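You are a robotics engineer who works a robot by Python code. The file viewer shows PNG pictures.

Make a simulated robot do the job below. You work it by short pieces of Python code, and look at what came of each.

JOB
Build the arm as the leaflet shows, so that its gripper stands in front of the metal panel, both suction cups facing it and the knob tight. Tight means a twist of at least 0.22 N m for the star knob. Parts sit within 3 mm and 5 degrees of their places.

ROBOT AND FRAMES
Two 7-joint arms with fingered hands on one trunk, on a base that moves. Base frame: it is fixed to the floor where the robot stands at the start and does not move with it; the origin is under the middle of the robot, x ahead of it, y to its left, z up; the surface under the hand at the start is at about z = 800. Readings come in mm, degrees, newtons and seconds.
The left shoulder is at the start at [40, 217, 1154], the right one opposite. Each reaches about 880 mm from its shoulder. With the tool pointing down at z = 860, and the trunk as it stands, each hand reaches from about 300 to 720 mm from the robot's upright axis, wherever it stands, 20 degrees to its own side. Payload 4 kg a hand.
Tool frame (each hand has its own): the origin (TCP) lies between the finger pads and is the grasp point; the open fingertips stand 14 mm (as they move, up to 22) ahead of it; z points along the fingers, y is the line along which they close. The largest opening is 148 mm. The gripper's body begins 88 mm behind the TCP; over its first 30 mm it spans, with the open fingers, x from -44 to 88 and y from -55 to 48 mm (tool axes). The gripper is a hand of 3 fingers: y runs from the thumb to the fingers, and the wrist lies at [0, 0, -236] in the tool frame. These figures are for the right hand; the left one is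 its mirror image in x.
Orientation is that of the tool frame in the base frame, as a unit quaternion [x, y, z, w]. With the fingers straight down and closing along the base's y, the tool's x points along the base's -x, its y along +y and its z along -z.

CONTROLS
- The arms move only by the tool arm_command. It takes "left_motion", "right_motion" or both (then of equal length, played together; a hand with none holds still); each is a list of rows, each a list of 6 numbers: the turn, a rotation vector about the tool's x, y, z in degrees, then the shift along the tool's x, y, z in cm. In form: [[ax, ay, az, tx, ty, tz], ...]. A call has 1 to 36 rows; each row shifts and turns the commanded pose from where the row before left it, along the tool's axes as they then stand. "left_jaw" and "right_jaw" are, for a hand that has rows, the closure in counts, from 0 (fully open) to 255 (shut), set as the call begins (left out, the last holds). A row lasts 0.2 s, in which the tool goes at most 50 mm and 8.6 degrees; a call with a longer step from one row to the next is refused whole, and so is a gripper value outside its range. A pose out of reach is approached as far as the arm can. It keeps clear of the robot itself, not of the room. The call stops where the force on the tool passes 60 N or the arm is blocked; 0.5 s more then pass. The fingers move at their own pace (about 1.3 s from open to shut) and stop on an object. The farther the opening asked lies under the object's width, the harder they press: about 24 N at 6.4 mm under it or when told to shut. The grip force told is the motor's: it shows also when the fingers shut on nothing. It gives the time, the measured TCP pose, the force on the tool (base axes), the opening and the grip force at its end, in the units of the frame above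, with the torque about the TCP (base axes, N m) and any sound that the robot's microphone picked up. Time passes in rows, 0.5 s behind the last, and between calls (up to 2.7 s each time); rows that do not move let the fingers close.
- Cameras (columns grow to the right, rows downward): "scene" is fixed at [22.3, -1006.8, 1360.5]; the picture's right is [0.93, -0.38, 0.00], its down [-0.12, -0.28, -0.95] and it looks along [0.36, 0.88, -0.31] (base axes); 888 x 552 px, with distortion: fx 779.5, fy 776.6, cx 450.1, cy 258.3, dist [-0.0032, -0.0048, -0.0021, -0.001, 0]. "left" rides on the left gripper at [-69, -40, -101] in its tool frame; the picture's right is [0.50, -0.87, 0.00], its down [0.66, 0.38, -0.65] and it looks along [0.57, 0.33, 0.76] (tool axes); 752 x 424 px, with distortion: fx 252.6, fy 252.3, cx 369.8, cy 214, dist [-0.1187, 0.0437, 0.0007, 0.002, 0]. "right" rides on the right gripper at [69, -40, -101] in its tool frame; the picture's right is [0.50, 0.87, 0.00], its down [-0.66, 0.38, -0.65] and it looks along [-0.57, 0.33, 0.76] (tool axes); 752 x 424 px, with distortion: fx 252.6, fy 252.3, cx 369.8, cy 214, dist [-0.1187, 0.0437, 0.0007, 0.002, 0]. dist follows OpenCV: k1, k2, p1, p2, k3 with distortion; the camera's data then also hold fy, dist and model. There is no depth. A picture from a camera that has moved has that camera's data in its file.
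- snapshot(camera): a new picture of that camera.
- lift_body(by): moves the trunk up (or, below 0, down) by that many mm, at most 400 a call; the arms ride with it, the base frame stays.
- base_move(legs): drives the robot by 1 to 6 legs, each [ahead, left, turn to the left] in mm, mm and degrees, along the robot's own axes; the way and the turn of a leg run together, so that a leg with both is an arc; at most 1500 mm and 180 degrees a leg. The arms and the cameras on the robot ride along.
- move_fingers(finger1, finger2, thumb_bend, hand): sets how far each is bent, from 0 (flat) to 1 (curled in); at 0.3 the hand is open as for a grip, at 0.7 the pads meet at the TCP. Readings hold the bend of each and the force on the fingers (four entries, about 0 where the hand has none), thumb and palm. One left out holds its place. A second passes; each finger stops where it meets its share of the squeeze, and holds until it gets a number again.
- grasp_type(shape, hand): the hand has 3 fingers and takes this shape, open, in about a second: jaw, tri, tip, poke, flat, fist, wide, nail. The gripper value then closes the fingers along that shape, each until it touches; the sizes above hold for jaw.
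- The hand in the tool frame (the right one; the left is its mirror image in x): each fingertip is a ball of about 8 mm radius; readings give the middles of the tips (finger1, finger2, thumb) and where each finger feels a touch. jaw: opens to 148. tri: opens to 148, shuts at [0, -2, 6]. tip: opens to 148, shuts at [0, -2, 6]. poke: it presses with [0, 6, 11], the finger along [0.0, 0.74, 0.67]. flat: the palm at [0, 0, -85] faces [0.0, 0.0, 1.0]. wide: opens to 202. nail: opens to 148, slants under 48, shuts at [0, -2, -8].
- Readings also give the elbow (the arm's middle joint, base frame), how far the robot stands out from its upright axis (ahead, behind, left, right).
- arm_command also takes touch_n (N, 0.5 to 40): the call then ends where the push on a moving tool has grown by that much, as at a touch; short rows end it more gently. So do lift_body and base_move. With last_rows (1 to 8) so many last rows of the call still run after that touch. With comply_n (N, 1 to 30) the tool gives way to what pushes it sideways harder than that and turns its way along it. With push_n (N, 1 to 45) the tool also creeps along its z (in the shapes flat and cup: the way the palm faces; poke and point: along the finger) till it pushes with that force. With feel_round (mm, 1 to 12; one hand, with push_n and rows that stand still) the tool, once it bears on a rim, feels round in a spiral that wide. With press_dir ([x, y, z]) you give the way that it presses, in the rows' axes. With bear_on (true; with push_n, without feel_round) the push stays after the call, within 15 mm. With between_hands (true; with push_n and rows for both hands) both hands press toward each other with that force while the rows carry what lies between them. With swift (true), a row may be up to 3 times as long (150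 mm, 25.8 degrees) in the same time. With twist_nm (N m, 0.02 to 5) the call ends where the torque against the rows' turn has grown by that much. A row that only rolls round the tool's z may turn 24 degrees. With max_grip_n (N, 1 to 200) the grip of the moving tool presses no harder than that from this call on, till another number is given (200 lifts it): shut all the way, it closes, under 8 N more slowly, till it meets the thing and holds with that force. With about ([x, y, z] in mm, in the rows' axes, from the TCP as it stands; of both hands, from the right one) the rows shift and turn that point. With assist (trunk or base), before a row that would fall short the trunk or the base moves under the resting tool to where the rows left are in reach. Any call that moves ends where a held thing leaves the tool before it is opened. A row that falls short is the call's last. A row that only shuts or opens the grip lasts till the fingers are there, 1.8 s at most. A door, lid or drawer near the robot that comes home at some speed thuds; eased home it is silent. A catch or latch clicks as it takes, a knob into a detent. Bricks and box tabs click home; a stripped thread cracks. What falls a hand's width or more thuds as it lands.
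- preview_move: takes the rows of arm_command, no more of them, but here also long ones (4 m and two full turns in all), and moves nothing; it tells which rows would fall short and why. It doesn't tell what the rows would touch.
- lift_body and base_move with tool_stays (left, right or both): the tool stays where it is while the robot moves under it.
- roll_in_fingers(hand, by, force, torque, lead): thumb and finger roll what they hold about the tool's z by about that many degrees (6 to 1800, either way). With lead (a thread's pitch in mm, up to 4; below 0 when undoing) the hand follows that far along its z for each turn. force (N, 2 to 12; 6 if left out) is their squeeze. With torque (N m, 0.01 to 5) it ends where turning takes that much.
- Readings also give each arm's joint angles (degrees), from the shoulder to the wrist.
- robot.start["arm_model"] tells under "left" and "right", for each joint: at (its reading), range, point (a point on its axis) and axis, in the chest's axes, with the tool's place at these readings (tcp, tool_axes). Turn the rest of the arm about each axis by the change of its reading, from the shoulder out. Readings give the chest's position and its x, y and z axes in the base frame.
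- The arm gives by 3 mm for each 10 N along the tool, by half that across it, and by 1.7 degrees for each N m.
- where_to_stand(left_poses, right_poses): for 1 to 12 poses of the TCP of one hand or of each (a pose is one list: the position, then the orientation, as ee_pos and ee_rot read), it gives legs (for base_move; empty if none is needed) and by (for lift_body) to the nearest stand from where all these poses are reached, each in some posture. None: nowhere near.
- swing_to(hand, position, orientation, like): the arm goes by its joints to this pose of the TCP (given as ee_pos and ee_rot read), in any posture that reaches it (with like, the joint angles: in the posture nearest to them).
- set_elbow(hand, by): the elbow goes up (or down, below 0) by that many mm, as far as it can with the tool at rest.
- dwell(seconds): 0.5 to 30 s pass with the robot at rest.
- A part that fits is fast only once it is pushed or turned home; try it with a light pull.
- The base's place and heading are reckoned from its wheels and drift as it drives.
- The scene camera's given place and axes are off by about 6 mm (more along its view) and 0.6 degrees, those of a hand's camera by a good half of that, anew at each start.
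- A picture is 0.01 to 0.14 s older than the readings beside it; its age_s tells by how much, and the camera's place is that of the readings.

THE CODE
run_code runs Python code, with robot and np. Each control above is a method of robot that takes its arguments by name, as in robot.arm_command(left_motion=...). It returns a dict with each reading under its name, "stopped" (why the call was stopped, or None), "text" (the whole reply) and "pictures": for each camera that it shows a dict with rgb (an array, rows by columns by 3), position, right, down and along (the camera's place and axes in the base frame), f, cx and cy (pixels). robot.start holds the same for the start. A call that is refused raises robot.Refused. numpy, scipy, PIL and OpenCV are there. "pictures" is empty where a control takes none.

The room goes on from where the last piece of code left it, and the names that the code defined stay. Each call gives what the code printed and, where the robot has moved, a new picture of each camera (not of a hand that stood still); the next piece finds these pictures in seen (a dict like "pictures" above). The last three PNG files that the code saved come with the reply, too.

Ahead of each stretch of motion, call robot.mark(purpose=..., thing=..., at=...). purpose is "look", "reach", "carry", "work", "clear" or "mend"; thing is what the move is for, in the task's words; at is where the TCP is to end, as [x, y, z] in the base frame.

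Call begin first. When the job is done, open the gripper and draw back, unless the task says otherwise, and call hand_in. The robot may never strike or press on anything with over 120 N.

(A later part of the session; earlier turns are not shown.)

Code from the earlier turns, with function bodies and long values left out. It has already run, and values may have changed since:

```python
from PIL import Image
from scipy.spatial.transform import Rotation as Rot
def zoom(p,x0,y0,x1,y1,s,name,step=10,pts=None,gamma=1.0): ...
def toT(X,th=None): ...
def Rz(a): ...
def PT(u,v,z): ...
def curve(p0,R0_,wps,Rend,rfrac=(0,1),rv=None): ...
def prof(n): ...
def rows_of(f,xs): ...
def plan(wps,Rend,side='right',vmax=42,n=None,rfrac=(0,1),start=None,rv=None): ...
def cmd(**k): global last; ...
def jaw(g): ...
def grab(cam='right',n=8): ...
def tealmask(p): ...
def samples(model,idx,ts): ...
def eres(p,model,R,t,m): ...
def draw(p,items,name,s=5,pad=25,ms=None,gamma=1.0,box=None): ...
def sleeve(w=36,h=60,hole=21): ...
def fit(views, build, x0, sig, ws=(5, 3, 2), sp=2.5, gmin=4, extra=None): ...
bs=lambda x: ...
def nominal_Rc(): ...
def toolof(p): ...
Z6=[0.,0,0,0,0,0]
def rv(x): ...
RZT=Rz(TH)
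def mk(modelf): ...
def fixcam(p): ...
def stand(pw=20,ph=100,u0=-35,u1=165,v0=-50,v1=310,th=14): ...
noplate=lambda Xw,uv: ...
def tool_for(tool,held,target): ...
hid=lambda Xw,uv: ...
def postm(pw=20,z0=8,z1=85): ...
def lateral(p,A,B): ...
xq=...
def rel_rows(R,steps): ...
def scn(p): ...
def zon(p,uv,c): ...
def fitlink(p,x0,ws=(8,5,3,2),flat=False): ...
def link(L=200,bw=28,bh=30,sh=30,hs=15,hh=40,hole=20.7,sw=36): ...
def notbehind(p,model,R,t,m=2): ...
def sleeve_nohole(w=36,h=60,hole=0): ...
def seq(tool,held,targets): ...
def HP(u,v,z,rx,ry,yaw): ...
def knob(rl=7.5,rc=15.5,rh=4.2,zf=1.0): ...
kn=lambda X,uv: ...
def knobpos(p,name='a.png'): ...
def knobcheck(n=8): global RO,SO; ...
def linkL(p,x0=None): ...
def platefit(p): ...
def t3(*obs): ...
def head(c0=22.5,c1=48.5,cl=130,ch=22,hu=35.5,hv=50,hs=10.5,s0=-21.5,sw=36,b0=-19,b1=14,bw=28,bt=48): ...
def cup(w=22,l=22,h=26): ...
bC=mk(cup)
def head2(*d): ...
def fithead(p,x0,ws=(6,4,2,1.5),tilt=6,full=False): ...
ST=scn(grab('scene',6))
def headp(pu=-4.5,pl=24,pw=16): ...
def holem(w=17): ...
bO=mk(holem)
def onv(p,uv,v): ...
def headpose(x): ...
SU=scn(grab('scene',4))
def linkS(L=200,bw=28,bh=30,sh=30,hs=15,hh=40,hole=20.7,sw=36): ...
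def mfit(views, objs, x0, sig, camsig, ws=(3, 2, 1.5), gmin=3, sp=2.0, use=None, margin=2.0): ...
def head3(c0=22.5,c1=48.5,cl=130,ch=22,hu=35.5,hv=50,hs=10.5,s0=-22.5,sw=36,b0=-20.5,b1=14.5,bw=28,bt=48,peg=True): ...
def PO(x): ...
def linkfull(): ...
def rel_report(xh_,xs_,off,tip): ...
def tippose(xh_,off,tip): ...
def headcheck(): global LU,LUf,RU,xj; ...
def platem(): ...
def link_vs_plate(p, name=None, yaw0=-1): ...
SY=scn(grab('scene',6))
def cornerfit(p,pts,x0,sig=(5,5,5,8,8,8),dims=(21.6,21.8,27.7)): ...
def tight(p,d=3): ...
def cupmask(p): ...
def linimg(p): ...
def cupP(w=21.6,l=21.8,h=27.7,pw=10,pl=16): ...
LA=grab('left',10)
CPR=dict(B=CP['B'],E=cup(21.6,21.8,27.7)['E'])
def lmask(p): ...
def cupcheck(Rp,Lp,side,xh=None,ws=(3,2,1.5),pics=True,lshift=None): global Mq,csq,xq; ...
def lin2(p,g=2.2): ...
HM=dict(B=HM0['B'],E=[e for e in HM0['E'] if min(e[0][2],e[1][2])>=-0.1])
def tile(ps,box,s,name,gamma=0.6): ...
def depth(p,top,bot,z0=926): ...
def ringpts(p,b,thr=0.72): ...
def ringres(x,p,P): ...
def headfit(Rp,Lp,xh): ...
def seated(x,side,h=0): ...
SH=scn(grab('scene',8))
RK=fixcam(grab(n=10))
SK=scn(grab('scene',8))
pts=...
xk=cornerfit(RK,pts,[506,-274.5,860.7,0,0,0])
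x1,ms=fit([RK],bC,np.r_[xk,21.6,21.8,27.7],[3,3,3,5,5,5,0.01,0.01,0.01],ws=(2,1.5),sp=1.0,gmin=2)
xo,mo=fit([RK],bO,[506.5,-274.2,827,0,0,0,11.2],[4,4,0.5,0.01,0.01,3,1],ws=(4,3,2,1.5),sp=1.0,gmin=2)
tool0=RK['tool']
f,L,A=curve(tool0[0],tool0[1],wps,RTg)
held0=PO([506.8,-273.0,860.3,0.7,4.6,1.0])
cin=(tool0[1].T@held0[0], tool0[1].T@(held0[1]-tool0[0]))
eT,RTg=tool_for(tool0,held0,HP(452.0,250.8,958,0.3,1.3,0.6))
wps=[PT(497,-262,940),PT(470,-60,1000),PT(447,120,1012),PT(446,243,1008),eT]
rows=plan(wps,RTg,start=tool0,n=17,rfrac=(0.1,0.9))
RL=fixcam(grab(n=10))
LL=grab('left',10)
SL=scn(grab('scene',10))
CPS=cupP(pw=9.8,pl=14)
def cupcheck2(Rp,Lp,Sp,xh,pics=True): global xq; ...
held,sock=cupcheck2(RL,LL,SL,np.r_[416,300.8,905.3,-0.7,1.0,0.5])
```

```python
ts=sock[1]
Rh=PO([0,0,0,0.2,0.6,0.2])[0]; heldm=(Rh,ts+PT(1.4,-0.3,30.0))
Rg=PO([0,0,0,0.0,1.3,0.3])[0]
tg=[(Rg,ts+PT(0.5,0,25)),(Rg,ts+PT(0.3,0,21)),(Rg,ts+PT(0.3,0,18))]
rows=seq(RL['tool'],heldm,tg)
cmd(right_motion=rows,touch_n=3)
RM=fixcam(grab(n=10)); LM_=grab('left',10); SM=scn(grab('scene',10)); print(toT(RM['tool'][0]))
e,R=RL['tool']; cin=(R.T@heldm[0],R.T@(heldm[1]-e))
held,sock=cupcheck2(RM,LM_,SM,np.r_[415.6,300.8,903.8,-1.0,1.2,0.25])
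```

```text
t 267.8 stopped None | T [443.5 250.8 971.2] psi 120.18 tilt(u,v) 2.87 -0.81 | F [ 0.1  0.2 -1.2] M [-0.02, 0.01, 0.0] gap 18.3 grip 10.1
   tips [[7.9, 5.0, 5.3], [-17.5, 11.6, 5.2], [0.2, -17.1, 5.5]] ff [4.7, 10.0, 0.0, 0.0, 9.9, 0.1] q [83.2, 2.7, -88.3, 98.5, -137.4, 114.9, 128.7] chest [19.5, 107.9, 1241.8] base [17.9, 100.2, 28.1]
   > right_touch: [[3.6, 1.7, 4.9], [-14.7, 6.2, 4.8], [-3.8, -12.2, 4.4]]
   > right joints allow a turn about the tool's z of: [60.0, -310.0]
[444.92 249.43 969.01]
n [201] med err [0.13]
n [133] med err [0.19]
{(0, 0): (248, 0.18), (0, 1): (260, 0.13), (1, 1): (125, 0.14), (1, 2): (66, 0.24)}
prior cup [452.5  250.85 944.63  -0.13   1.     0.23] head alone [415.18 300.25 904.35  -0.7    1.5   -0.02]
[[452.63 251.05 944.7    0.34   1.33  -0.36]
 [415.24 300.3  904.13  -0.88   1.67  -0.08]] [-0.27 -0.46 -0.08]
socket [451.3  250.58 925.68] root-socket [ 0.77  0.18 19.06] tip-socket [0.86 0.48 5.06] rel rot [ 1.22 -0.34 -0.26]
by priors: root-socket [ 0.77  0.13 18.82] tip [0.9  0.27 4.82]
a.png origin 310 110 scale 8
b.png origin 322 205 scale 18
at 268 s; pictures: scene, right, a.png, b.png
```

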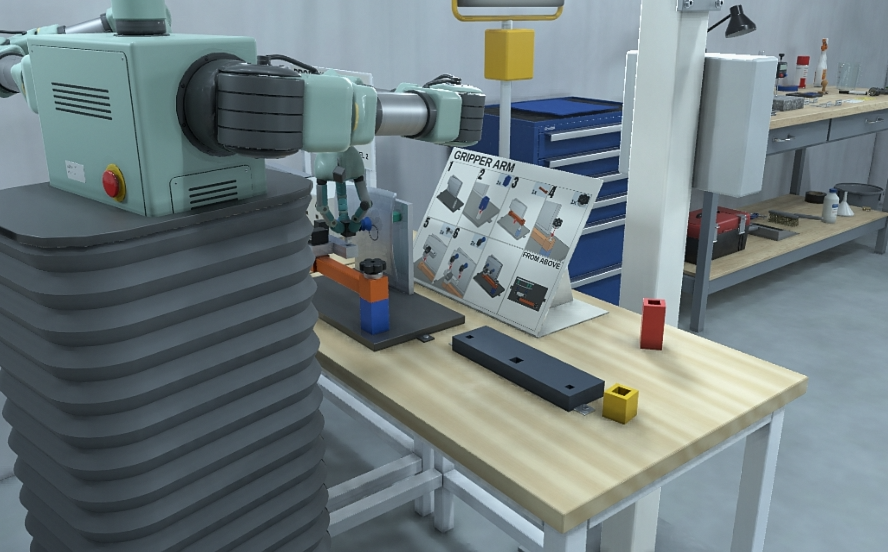

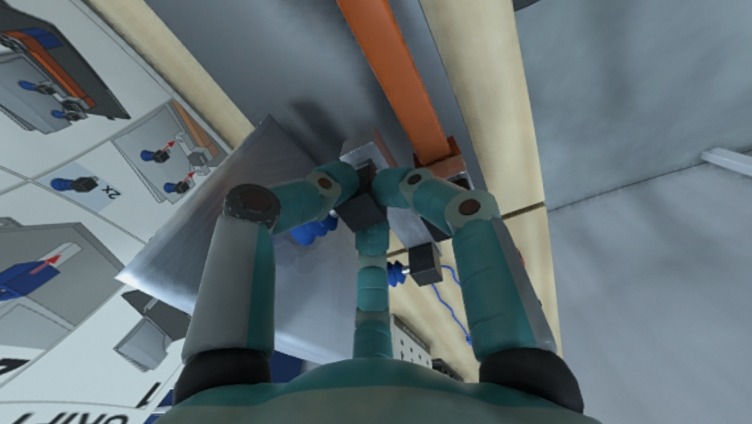

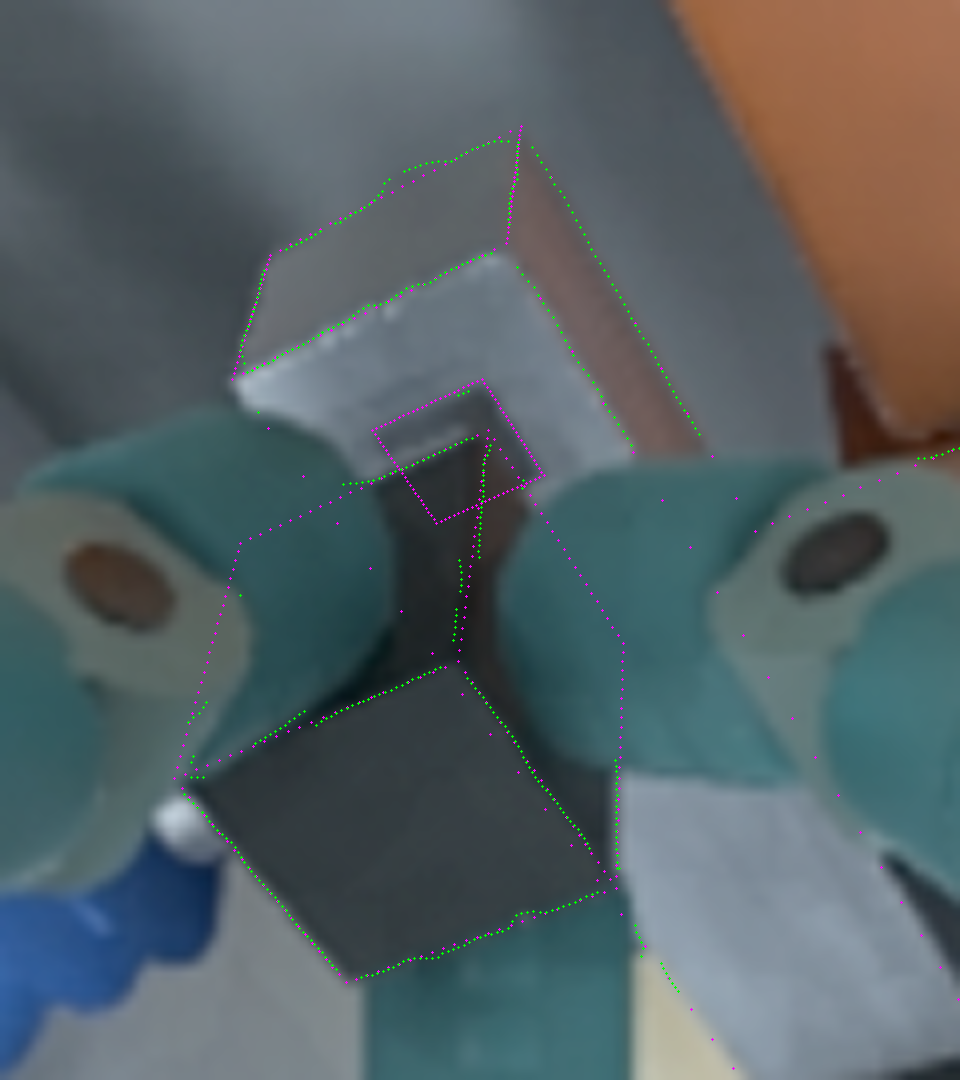

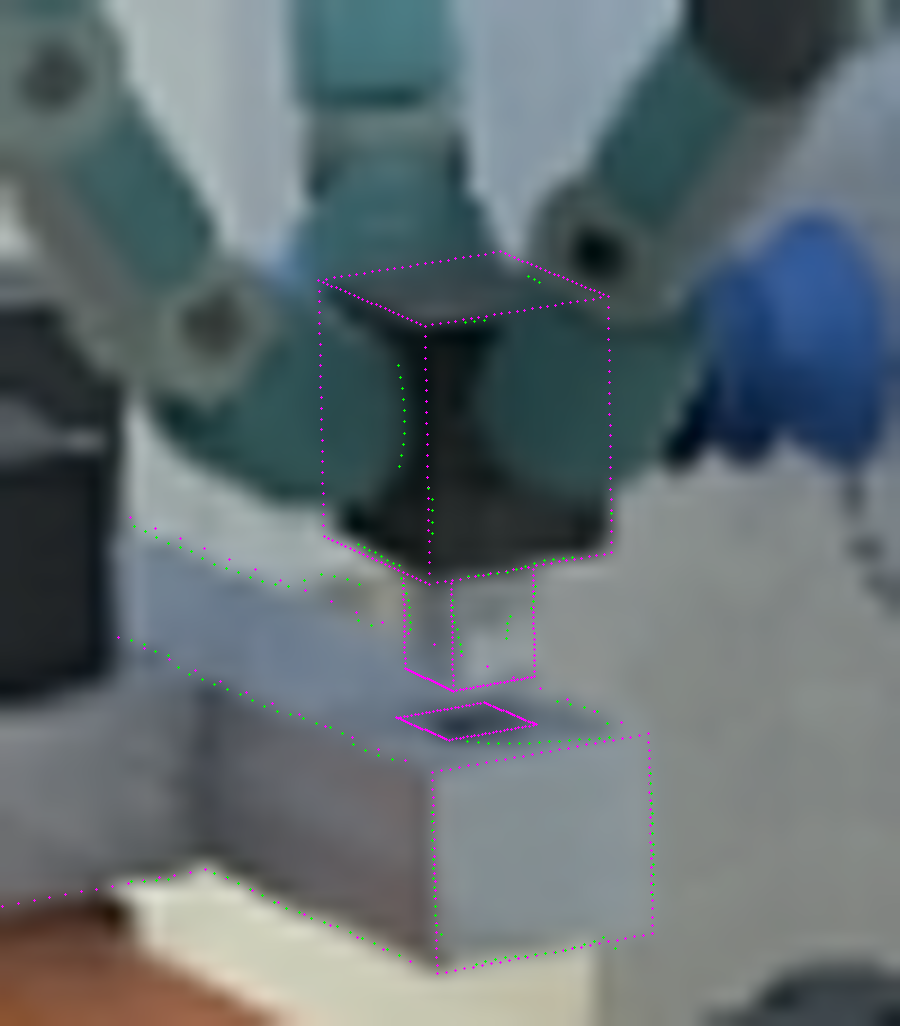

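```python
ts=sock[1]
Rh=PO([0,0,0,0.1,1.15,-0.05])[0]; heldm=(Rh,ts+PT(1.25,0.4,19.0))
Rg=PO([0,0,0,0.2,1.5,0.0])[0]
tg=[(Rg,ts+PT(0.37*h/14,0,h)) for h in (18,16.8,15.5,14.2,12.8,11.2,9.5,7.5,5.5,3.5)]
rows=seq(RM['tool'],heldm,tg)
cmd(right_motion=rows,touch_n=4)
RN=fixcam(grab(n=10)); LN=grab('left',10); SN=scn(grab('scene',10)); print(toT(RN['tool'][0]))
held,sock=cupcheck2(RN,LN,SN,np.r_[415.3,300.4,904,-0.5,1.5,0.0])
```

```text
t 270.5 stopped stopped in row 10 (right hand): the force on the tool changed by as much as was asked; the commanded pose now lies on the row's line, as far along as the tool got | T [442.1 250.  958. ] psi 120.40 tilt(u,v) 2.47 -0.39 | F [-1.   0.7 -0.5] M [0.04, 0.01, 0.01] gap 18.4 grip 14.0
   tips [[7.0, 3.8, 4.1], [-18.2, 10.6, 5.2], [0.5, -16.2, 5.5]] ff [7.9, 13.8, 0.0, 0.1, 12.9, 0.0] q [81.7, 3.0, -88.8, 98.5, -138.1, 113.8, 129.0] chest [19.7, 108.1, 1241.7] base [17.9, 100.2, 28.1]
   > right_touch: [[1.7, 2.2, 6.2], [-15.0, 6.3, 4.5], [-2.9, -11.7, 3.7]]
   > right joints allow a turn about the tool's z of: [60.0, -320.0]
   > stopped in row 10 (right hand): the force on the tool changed by as much as was asked; the commanded pose now lies on the row's line, as far along as the tool got
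[443.21 250.03 957.11]
n [129] med err [0.1]
n [115] med err [0.12]
{(0, 0): (234, 0.13), (0, 1): (184, 0.1), (1, 1): (109, 0.11), (1, 2): (49, 0.24)}
prior cup [450.6  251.59 932.68   0.16   1.44   0.34] head alone [414.84 301.33 904.57  -0.69   1.83  -0.14]
[[451.38 252.23 932.62   1.05   1.76  -0.38]
 [415.02 301.58 904.06  -0.81   2.27  -0.16]] [ 0.05  0.17 -0.66]
socket [451.22 251.79 925.17] root-socket [-0.14  0.34  7.45] tip-socket [-0.01  0.8  -6.54] rel rot [ 1.87 -0.5  -0.19]
by priors: root-socket [-0.53  0.01  6.81] tip [-0.43  0.21 -7.19]
a.png origin 310 110 scale 8
b.png origin 322 205 scale 18
at 270 s; pictures: scene, right, a.png, b.png
```

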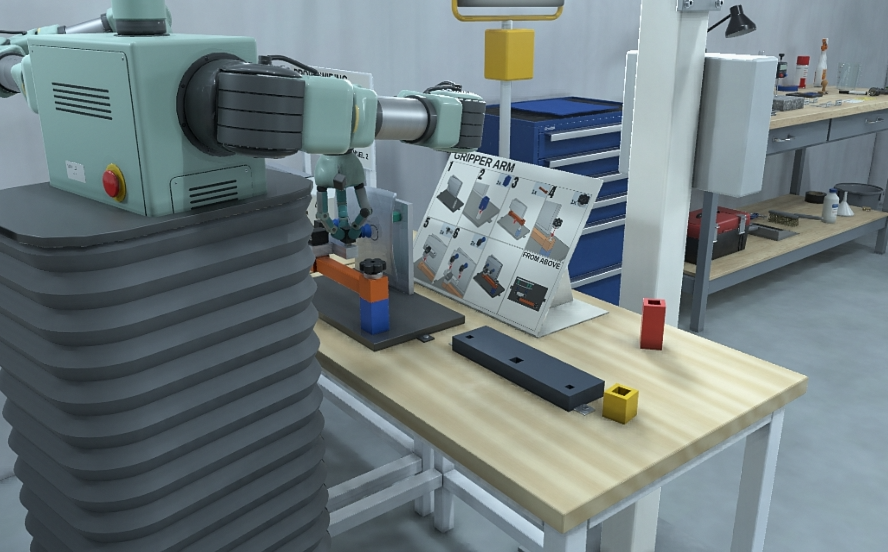

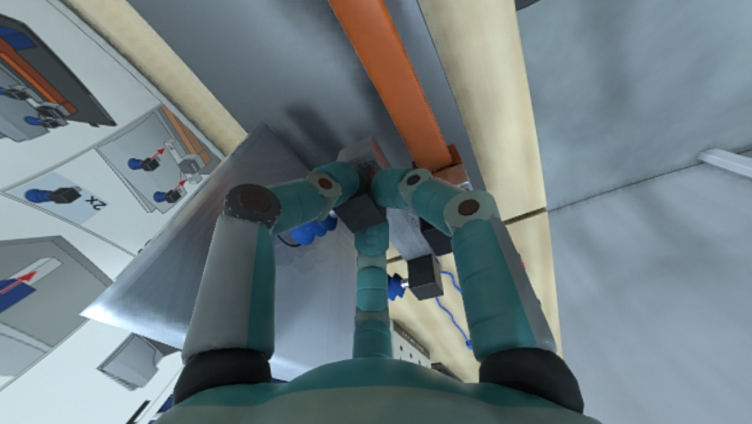

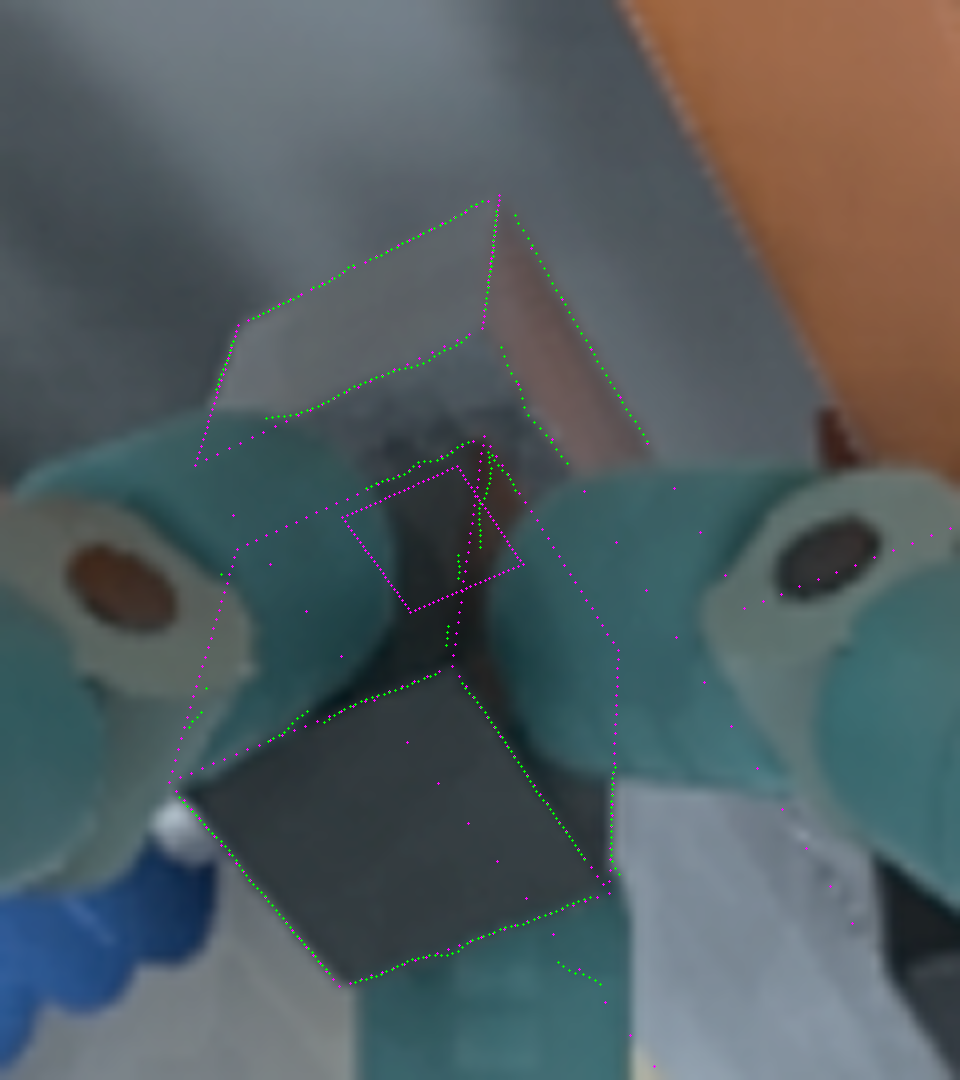

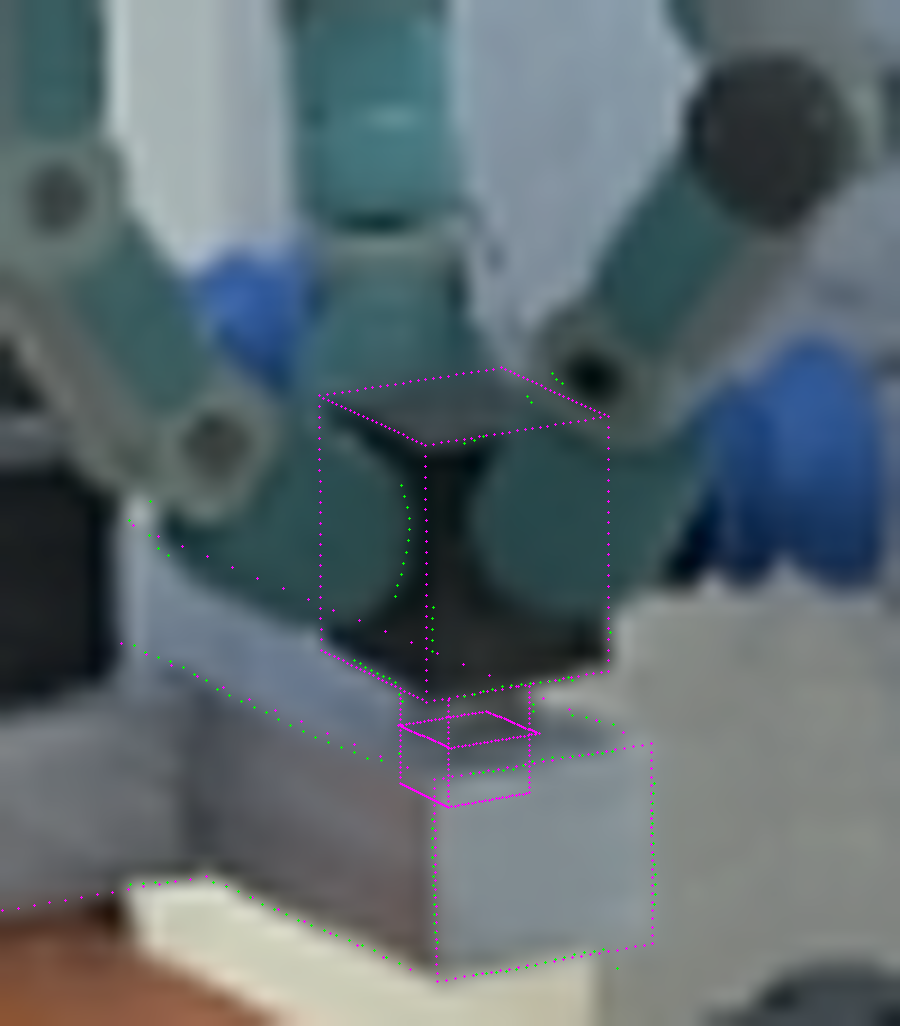

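```python
e,R=RN['tool']; mouth=sock[1]
robot.mark(purpose='work',thing='second suction cup',at=[float(a) for a in e-[0,0,9]])
w=R.T@(RZT@np.array([0.9,0.4,0.0]))
rows=[[float(a) for a in np.r_[w/3,0,0,0]] for _ in range(3)]+[Z6]*8
cmd(right_motion=rows,right_jaw=255,max_grip_n=18,push_n=15,press_dir=[float(a) for a in R.T@[0,0,-1]],about=[float(a) for a in R.T@(mouth-[0,0,4]-e)])
RO=fixcam(grab(n=10)); LO=grab('left',10); SO=scn(grab('scene',10)); print(toT(RO['tool'][0]))
held,sock=cupcheck2(RO,LO,SO,np.r_[415.0,300.6,904.3,1.0,1.8,0.0])
```

```text
t 273.3 stopped None | T [442.9 250.4 945.7] psi 119.95 tilt(u,v) 2.24 0.61 | F [-1.4 -2.4 13.1] M [-0.03, -0.09, 0.0] gap 19.6 grip 18.1
   tips [[7.0, 3.8, 4.1], [-17.4, 9.8, 5.2], [0.5, -16.2, 5.5]] ff [11.6, 18.7, 0.1, 0.0, 20.3, 0.1] q [80.0, 3.7, -88.9, 98.4, -138.9, 112.2, 129.2] chest [17.1, 105.4, 1241.4] base [17.8, 100.2, 28.1]
   > right_touch: [[2.0, 0.8, 3.6], [-15.2, 5.8, 4.2], [-2.4, -11.8, 4.7]]
   > right joints allow a turn about the tool's z of: [60.0, -320.0]
   > heard: snap
[444.23 248.99 947.45]
n [78] med err [0.09]
n [110] med err [0.13]
{(0, 0): (190, 0.27), (0, 1): (128, 0.07), (1, 1): (95, 0.1), (1, 2): (25, 0.2)}
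prior cup [451.57 250.92 923.03   1.1    1.57   0.1 ] head alone [415.95 301.38 904.21   1.03   1.95   0.18]
[[451.41 252.51 923.44   2.67   0.87  -1.01]
 [415.99 301.62 904.05   1.1    2.41   0.17]] [-0.07 -0.38 -0.23]
socket [452.5  251.32 923.39] root-socket [-1.08  1.18 -0.02] tip-socket [ -0.71   1.57 -14.01] rel rot [ 1.58 -1.52 -1.13]
by priors: root-socket [-0.71 -0.22 -0.91] tip [ -0.62  -0.2  -14.91]
a.png origin 310 110 scale 8
b.png origin 322 205 scale 18
at 273 s; pictures: scene, right, a.png, b.png
```

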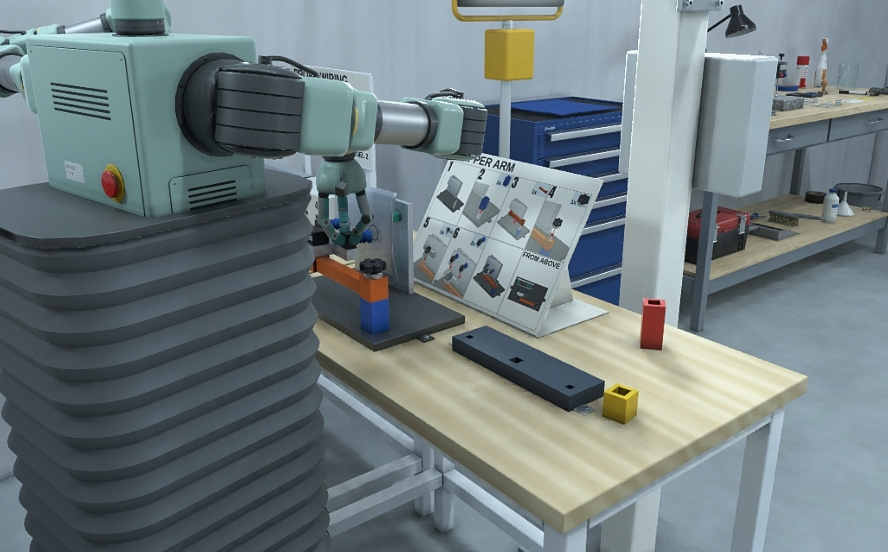

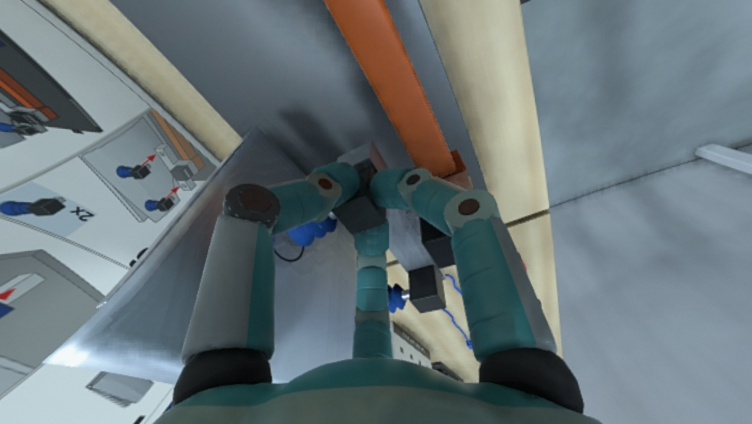

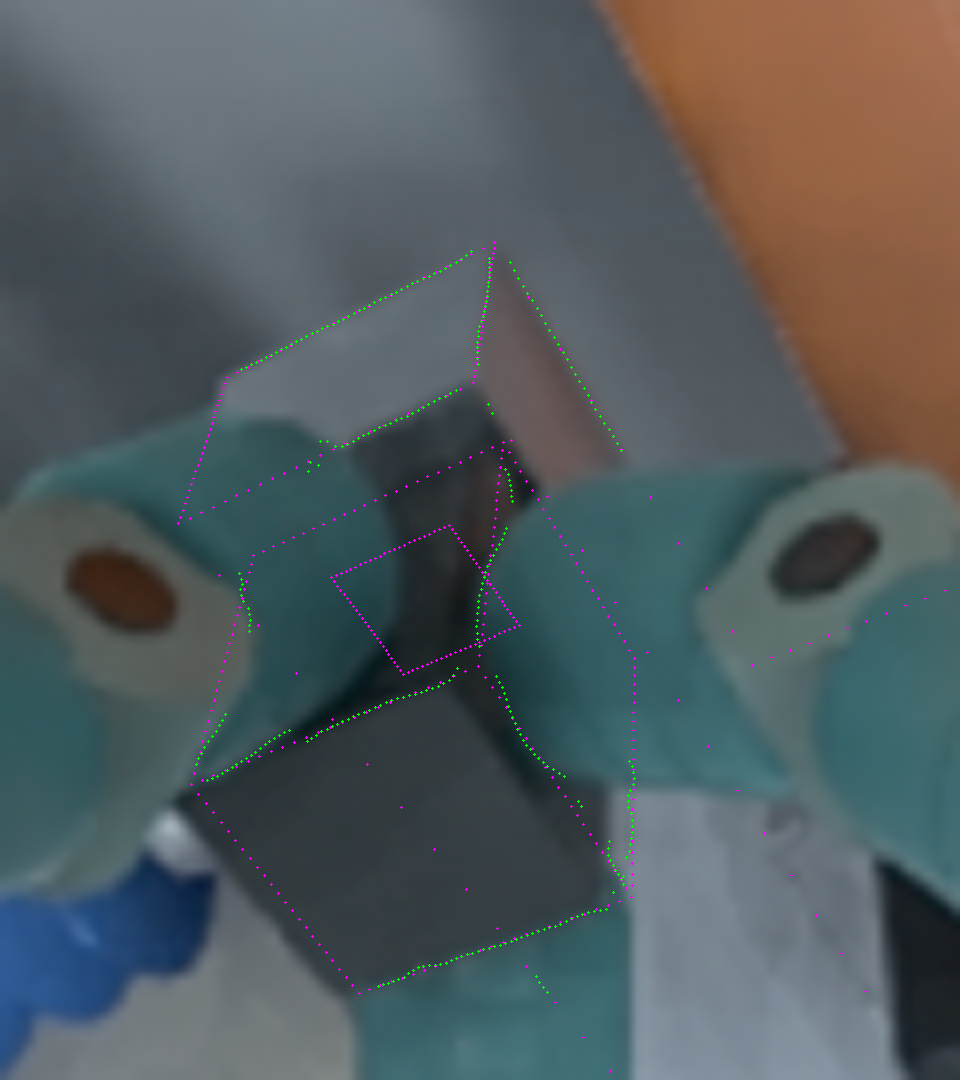

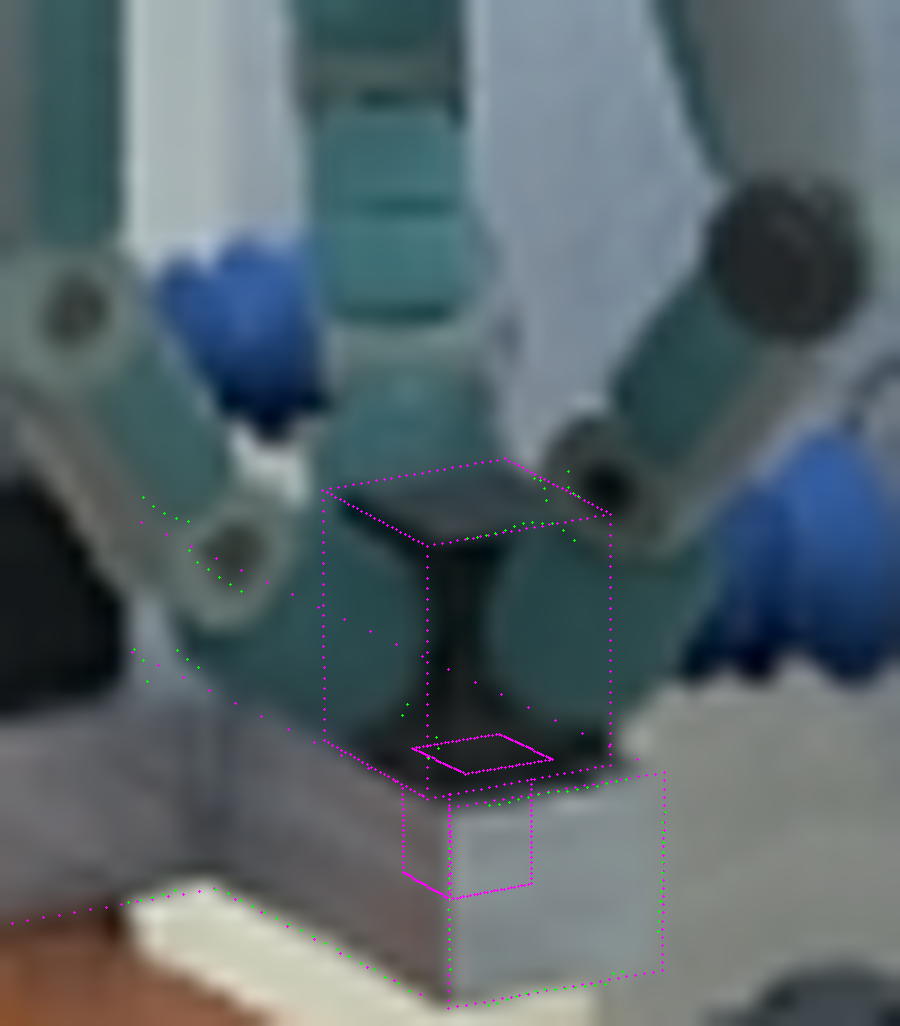

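```python
e,R=RO['tool']
Rn=RZT@rv([-1.1,-2.0,0])@RZT.T@R
rows=rows_of(curve(e,R,[e+PT(-1.8,0.5,8.5)],Rn)[0],[0,0.35,0.65,0.87,1])+[Z6]*2
robot.mark(purpose='work',thing='second suction cup',at=[float(a) for a in e+PT(-1.8,0.5,3)])
cmd(right_motion=rows)
RP=fixcam(grab(n=10)); LP=grab('left',10); SP=scn(grab('scene',10)); print(toT(RP['tool'][0]))
held,sock=cupcheck2(RP,LP,SP,np.r_[415.3,300.6,904.3,0,0.3,0.0],pics=False)
print('link',link_vs_plate(LP)[:3])
tile([LA,LO,LP],[(355,100,445,180)]*3,5,'a.png',gamma=0.8)
tile([SL,SO,SP],[(300,205,380,275)]*3,6,'b.png',gamma=0.8)
```

```text
t 275.1 stopped None | T [442.5 249.  948.9] psi 119.89 tilt(u,v) 3.90 -0.81 | F [ 0.9 -0.1  1.8] M [-0.01, 0.02, 0.0] gap 18.8 grip 13.0
   tips [[7.0, 3.8, 4.1], [-17.6, 9.4, 5.0], [-1.0, -17.6, 5.6]] ff [5.7, 14.1, 0.1, 0.1, 13.7, 0.1] q [81.1, 2.5, -90.0, 98.9, -139.8, 113.5, 130.6] chest [19.3, 107.3, 1241.9] base [17.9, 100.2, 28.1]
   > right_touch: [[2.1, 1.0, 5.0], [-14.6, 6.0, 5.4], [-3.9, -11.5, 4.6]]
   > right joints allow a turn about the tool's z of: [60.0, -320.0]
[442.7  250.38 947.99]
n [103] med err [0.08]
n [115] med err [0.23]
{(0, 0): (209, 0.34), (0, 1): (145, 0.1), (1, 1): (102, 0.12), (1, 2): (28, 0.31)}
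prior cup [450.7  251.69 923.73  -0.28   0.04  -0.09] head alone [415.25 301.14 903.94  -0.09   0.38  -0.62]
[[452.17 249.95 925.76  -1.23  -4.77  -6.63]
 [415.22 301.24 904.02  -0.16   1.32  -0.52]] [ 0.23 -0.45  0.07]
socket [450.76 250.97 925.17] root-socket [ 1.41 -1.01  0.62] tip-socket [  2.9   -1.26 -13.29] rel rot [-0.69 -6.15 -6.12]
by priors: root-socket [ 0.35  0.91 -1.88] tip [  0.44   0.87 -15.88]
{(0, 0): (44, 0.1), (0, 1): (264, 0.17), (0, 2): (27, 0.15)}
link [-0.19 -0.39  0.  ]
at 275 s; pictures: scene, a.png, t.png, b.png
```

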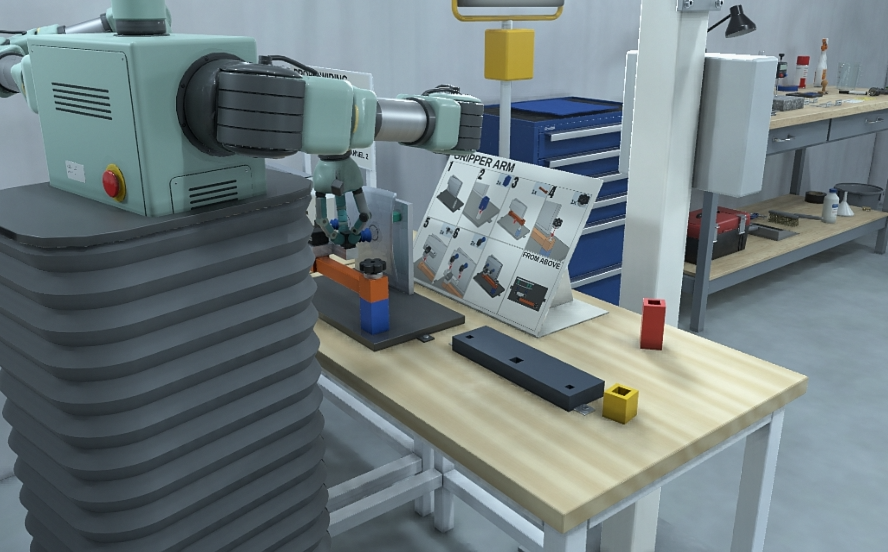

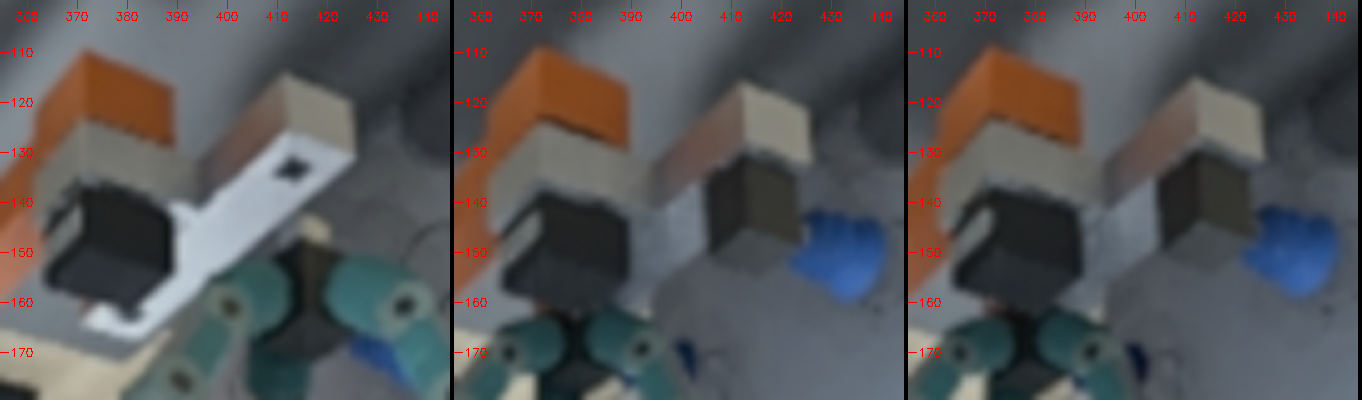

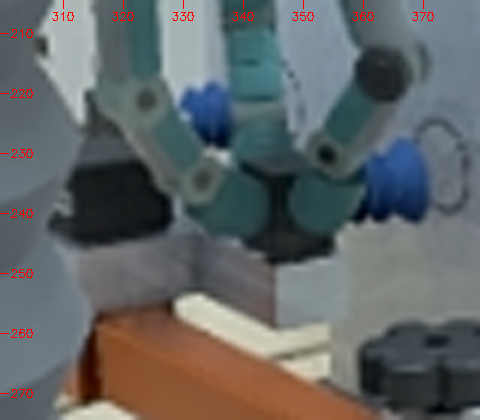

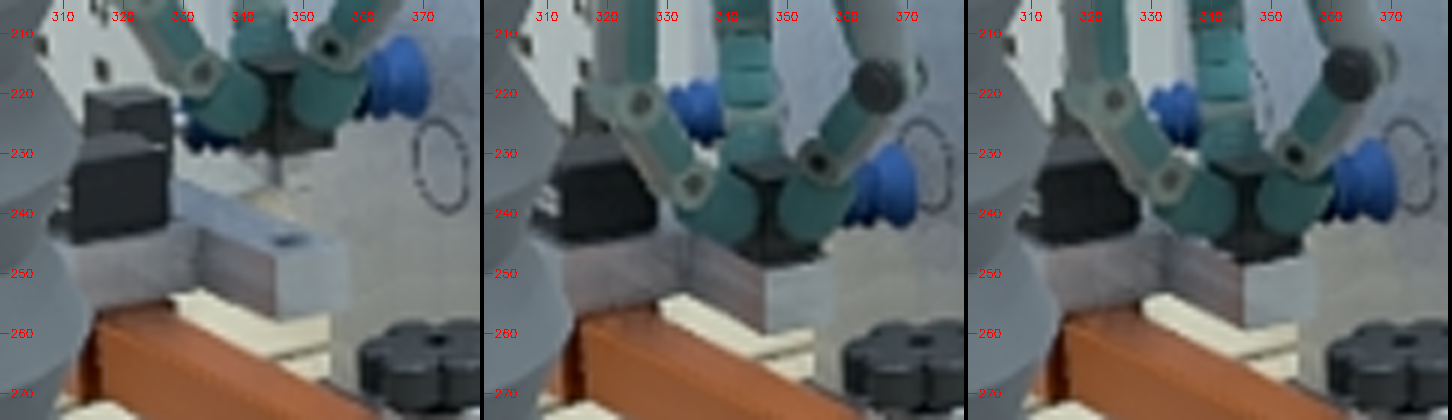

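```python
e,R=RP['tool']
robot.mark(purpose='clear',thing='second suction cup',at=[float(a) for a in e+PT(-3,0,48)])
r1=rel_rows(R,[(0,0,0.7),(0,0,0.5),(0,0,1),(0,0,5),(-0.5,0,14),(-1.5,0,17),(-1,0,10)])
cmd(right_motion=r1,right_jaw=jaw(52))
RQ=fixcam(grab(n=10)); LQ=grab('left',10); SQ=scn(grab('scene',10)); print(toT(RQ['tool'][0]))
print('link',link_vs_plate(LQ)[:3])
zoom(RQ,260,60,500,290,4,'a.png',gamma=0.7,step=20)
zoom(LQ,345,100,460,205,10,'b.png',gamma=0.8,step=10)
zoom(SQ,300,200,400,340,8,'c.png',gamma=0.8)
```

```text
t 277.9 stopped None | T [438.1 250.6 996.5] psi 119.89 tilt(u,v) 3.90 -0.81 | F [0.6 0.1 0.4] M [0.02, -0.01, 0.05] gap 51.3 grip 0.1
   tips [[28.7, 16.9, 6.8], [-30.0, 16.9, 6.2], [-0.3, -33.8, 5.5]] ff [0.0, 0.0, 0.0, 0.0, 0.1, 0.0] q [86.1, 2.4, -87.2, 100.5, -136.2, 117.1, 130.0] chest [19.1, 107.2, 1241.9] base [17.8, 100.2, 28.1]
   > right joints allow a turn about the tool's z of: [60.0, -310.0]
[438.13 250.15 994.85]
{(0, 0): (44, 0.17), (0, 1): (278, 0.18), (0, 2): (26, 0.14)}
link [-0.34 -0.41  0.  ]
at 278 s; pictures: scene, right, a.png, b.png, c.png
```

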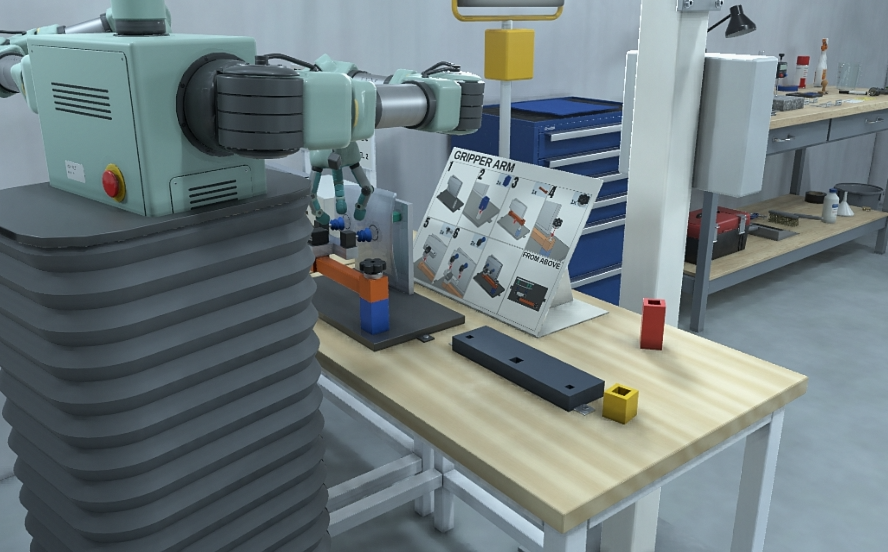

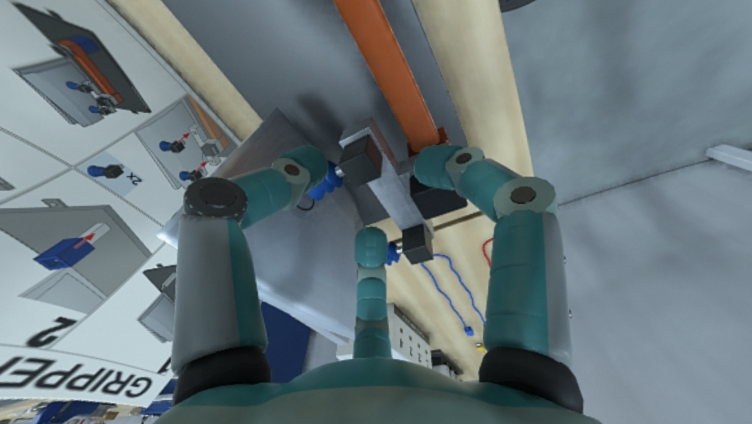

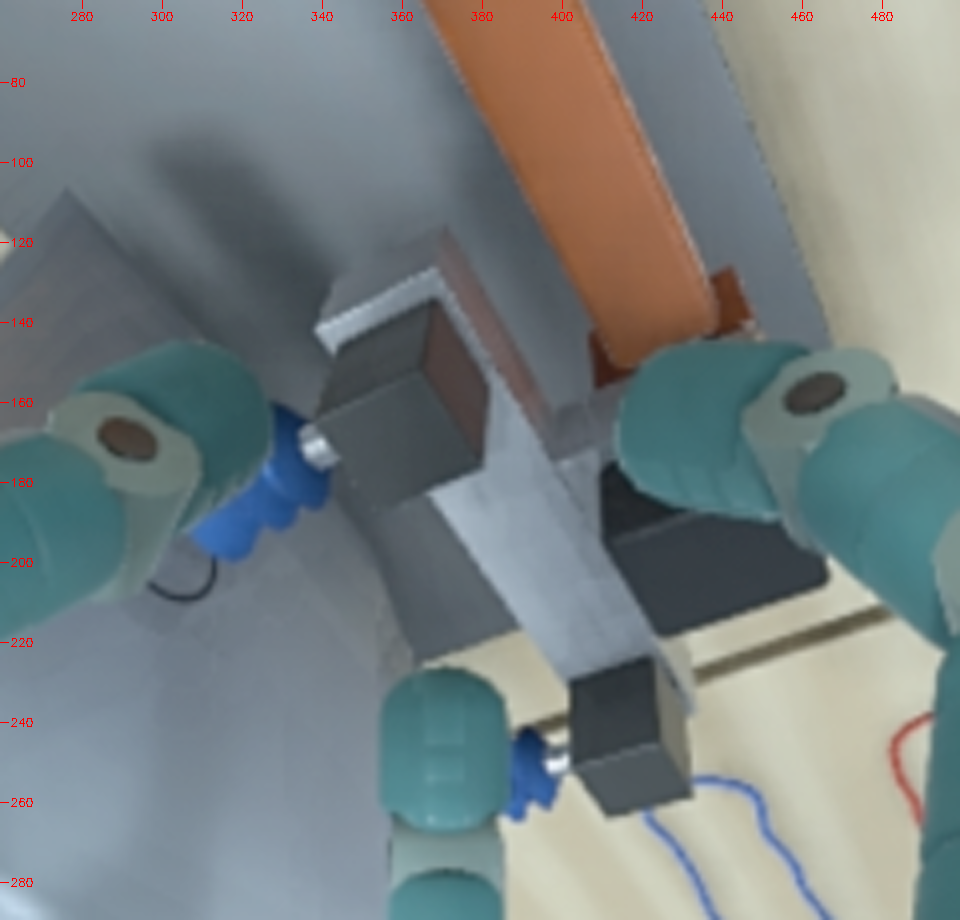

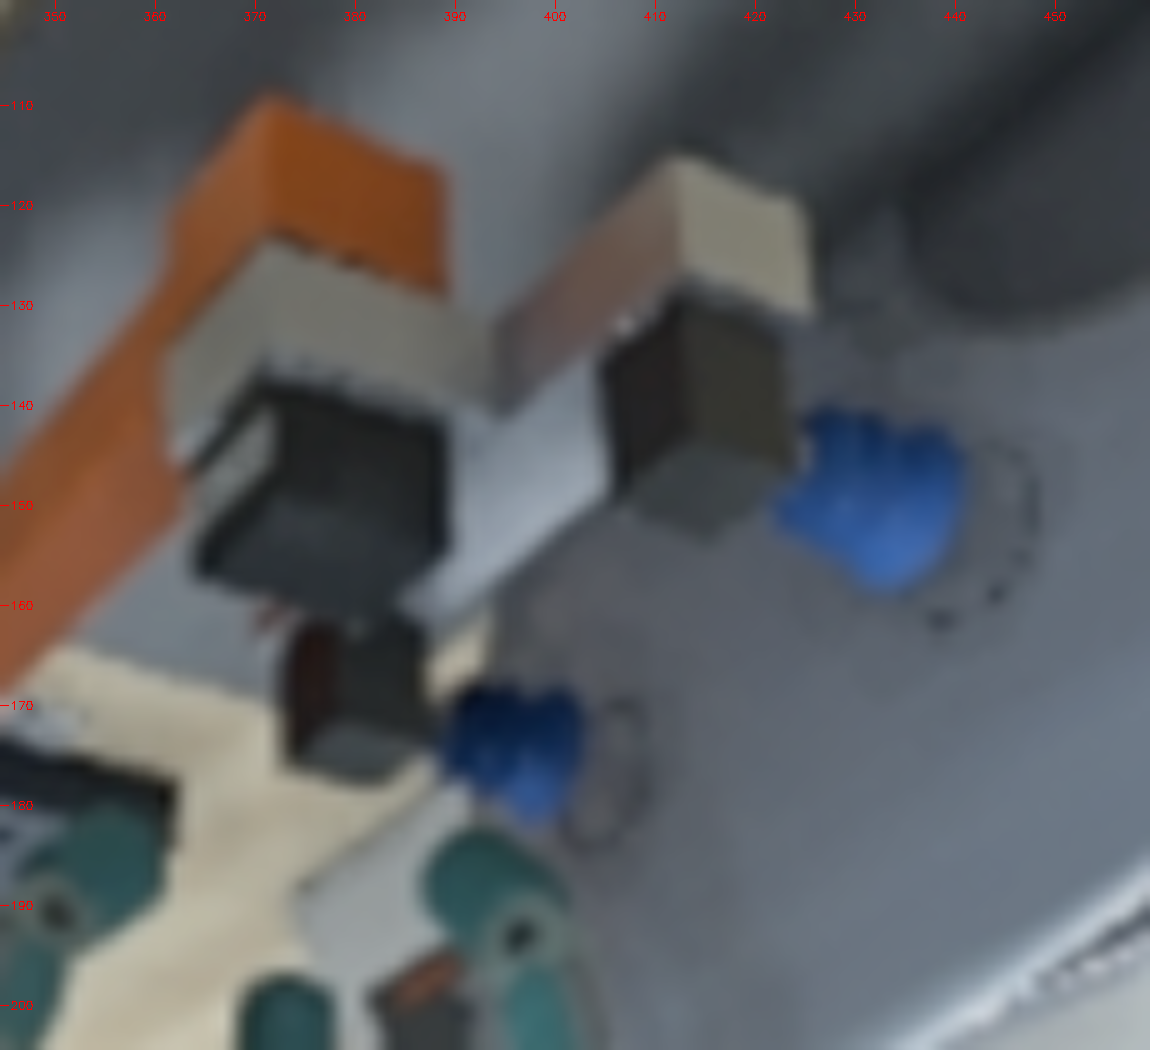

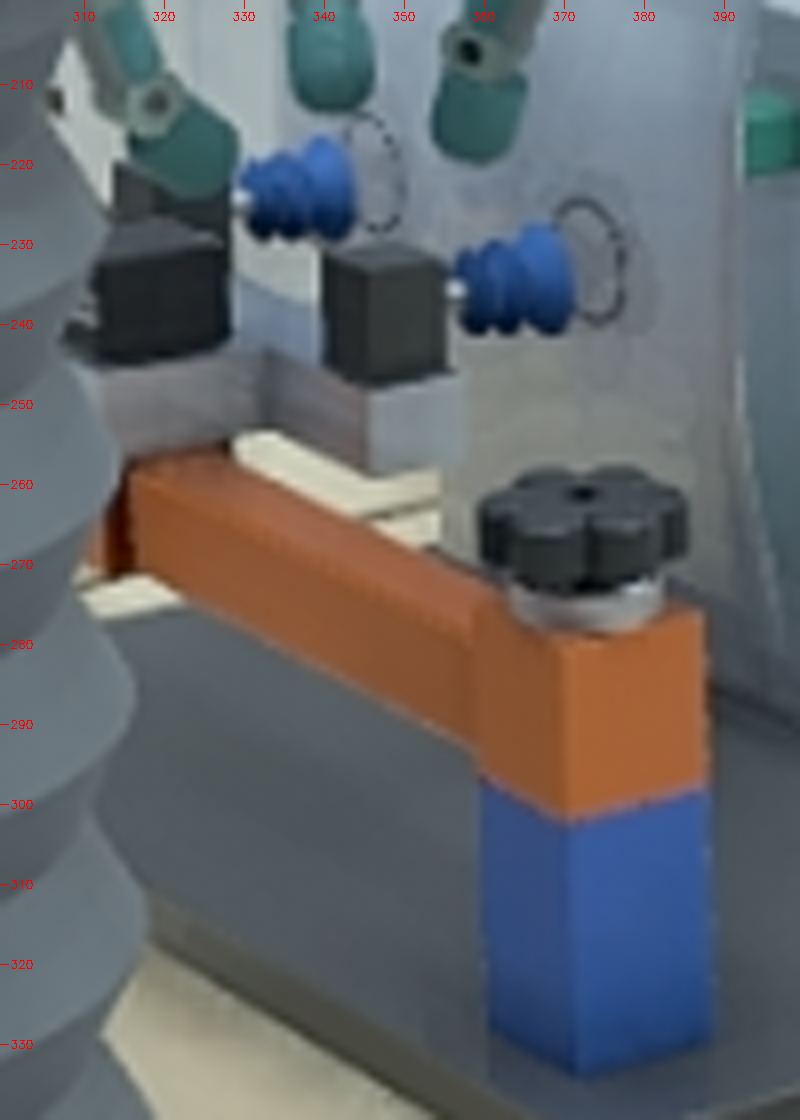

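```python
RQ['mask']=tight(RQ,5); Sq=dict(SQ); Sq.pop('lin',None); Sq['mask']=lmask(SQ); Sq['mask'][:,:312]=True
Lq=lin2(LQ); Lq['mask']=lmask(LQ); Lq['position']=LQ['position']+PT(-4,-1,2)
xh=np.r_[415.2,301,904.2,0.2,1.2,-0.3]
for q in (Sq,Lq):
    xb,_=fit([q],lambda x:(HM,)+PO(x),xh,[3,3,3,0.05,0.05,0.05],ws=(3,2,1.5),sp=0.8,gmin=2); q['position']=q['position']+PT(*xh[:3])-PT(*xb[:3])
def cupon(x,k,side):
    R,t=PO(x[:6]); d=x[k:k+6]; return (dict(B=cup(22,22,28)['B'],E=cup(22,22,28)['E']),R@rv([d[3],d[4],0])@Rz(d[5]),t+R@(np.array([35.5,50*side,21.82])+d[:3]))
ob=[lambda x:(HM,)+PO(x[:6]),lambda x:cupon(x,6,1),lambda x:cupon(x,12,-1)]
x,cs,M=mfit([RQ,Sq,Lq],ob,np.r_[xh,np.zeros(12)],[3,3,2,2,2,2]+[2,2,2,3,3,3]*2,[(0.001,0.001),(2,0.2),(4,0.6)],ws=(3,2,1.5),sp=0.9,gmin=2,margin=0.5)
print('head',x[:6]); print('cup far ',x[6:12]); print('cup near',x[12:18])
draw(cs[0],[o(x) for o in ob],'a.png',s=5,gamma=0.7,box=(290,100,470,275))
ims=[]
for p in (ST,SU,SY,SQ):
    zoom(p,352,250,396,285,9,'c.png',step=0,gamma=0.6); ims.append(np.array(Image.open('c.png')))
Image.fromarray(np.vstack([np.hstack(ims[:2]),np.hstack(ims[2:])])).save('c.png')
ref=SQ['rgb'][255:276,356:389].astype(float).mean(2)
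for n,p in (('ST',ST),('SU',SU),('SY',SY),('SH',SH)):
    a=p['rgb'][255:276,356:389].astype(float).mean(2); print(n,np.corrcoef(a.ravel(),ref.ravel())[0,1])
```

```text
n [152] med err [0.15]
n [224] med err [0.29]
{(0, 0): (411, 0.19), (0, 1): (160, 0.18), (0, 2): (190, 0.15), (1, 0): (121, 0.14), (1, 1): (30, 0.15), (1, 2): (84, 0.11), (2, 0): (182, 0.2), (2, 1): (90, 0.15), (2, 2): (64, 0.4)}
head [414.2  301.06 904.9    0.38   1.6    0.06]
cup far  [-0.29 -0.04  0.04 -0.14 -0.43 -1.03]
cup near [ 0.1  -0.77 -0.44 -2.42  0.91 -0.14]
a.png origin 290 100 scale 5
ST 0.965796259118273
SU 0.9849567330189298
SY 0.9806098597171048
SH 0.9914923156575365
at 278 s; pictures: a.png, c.png
```

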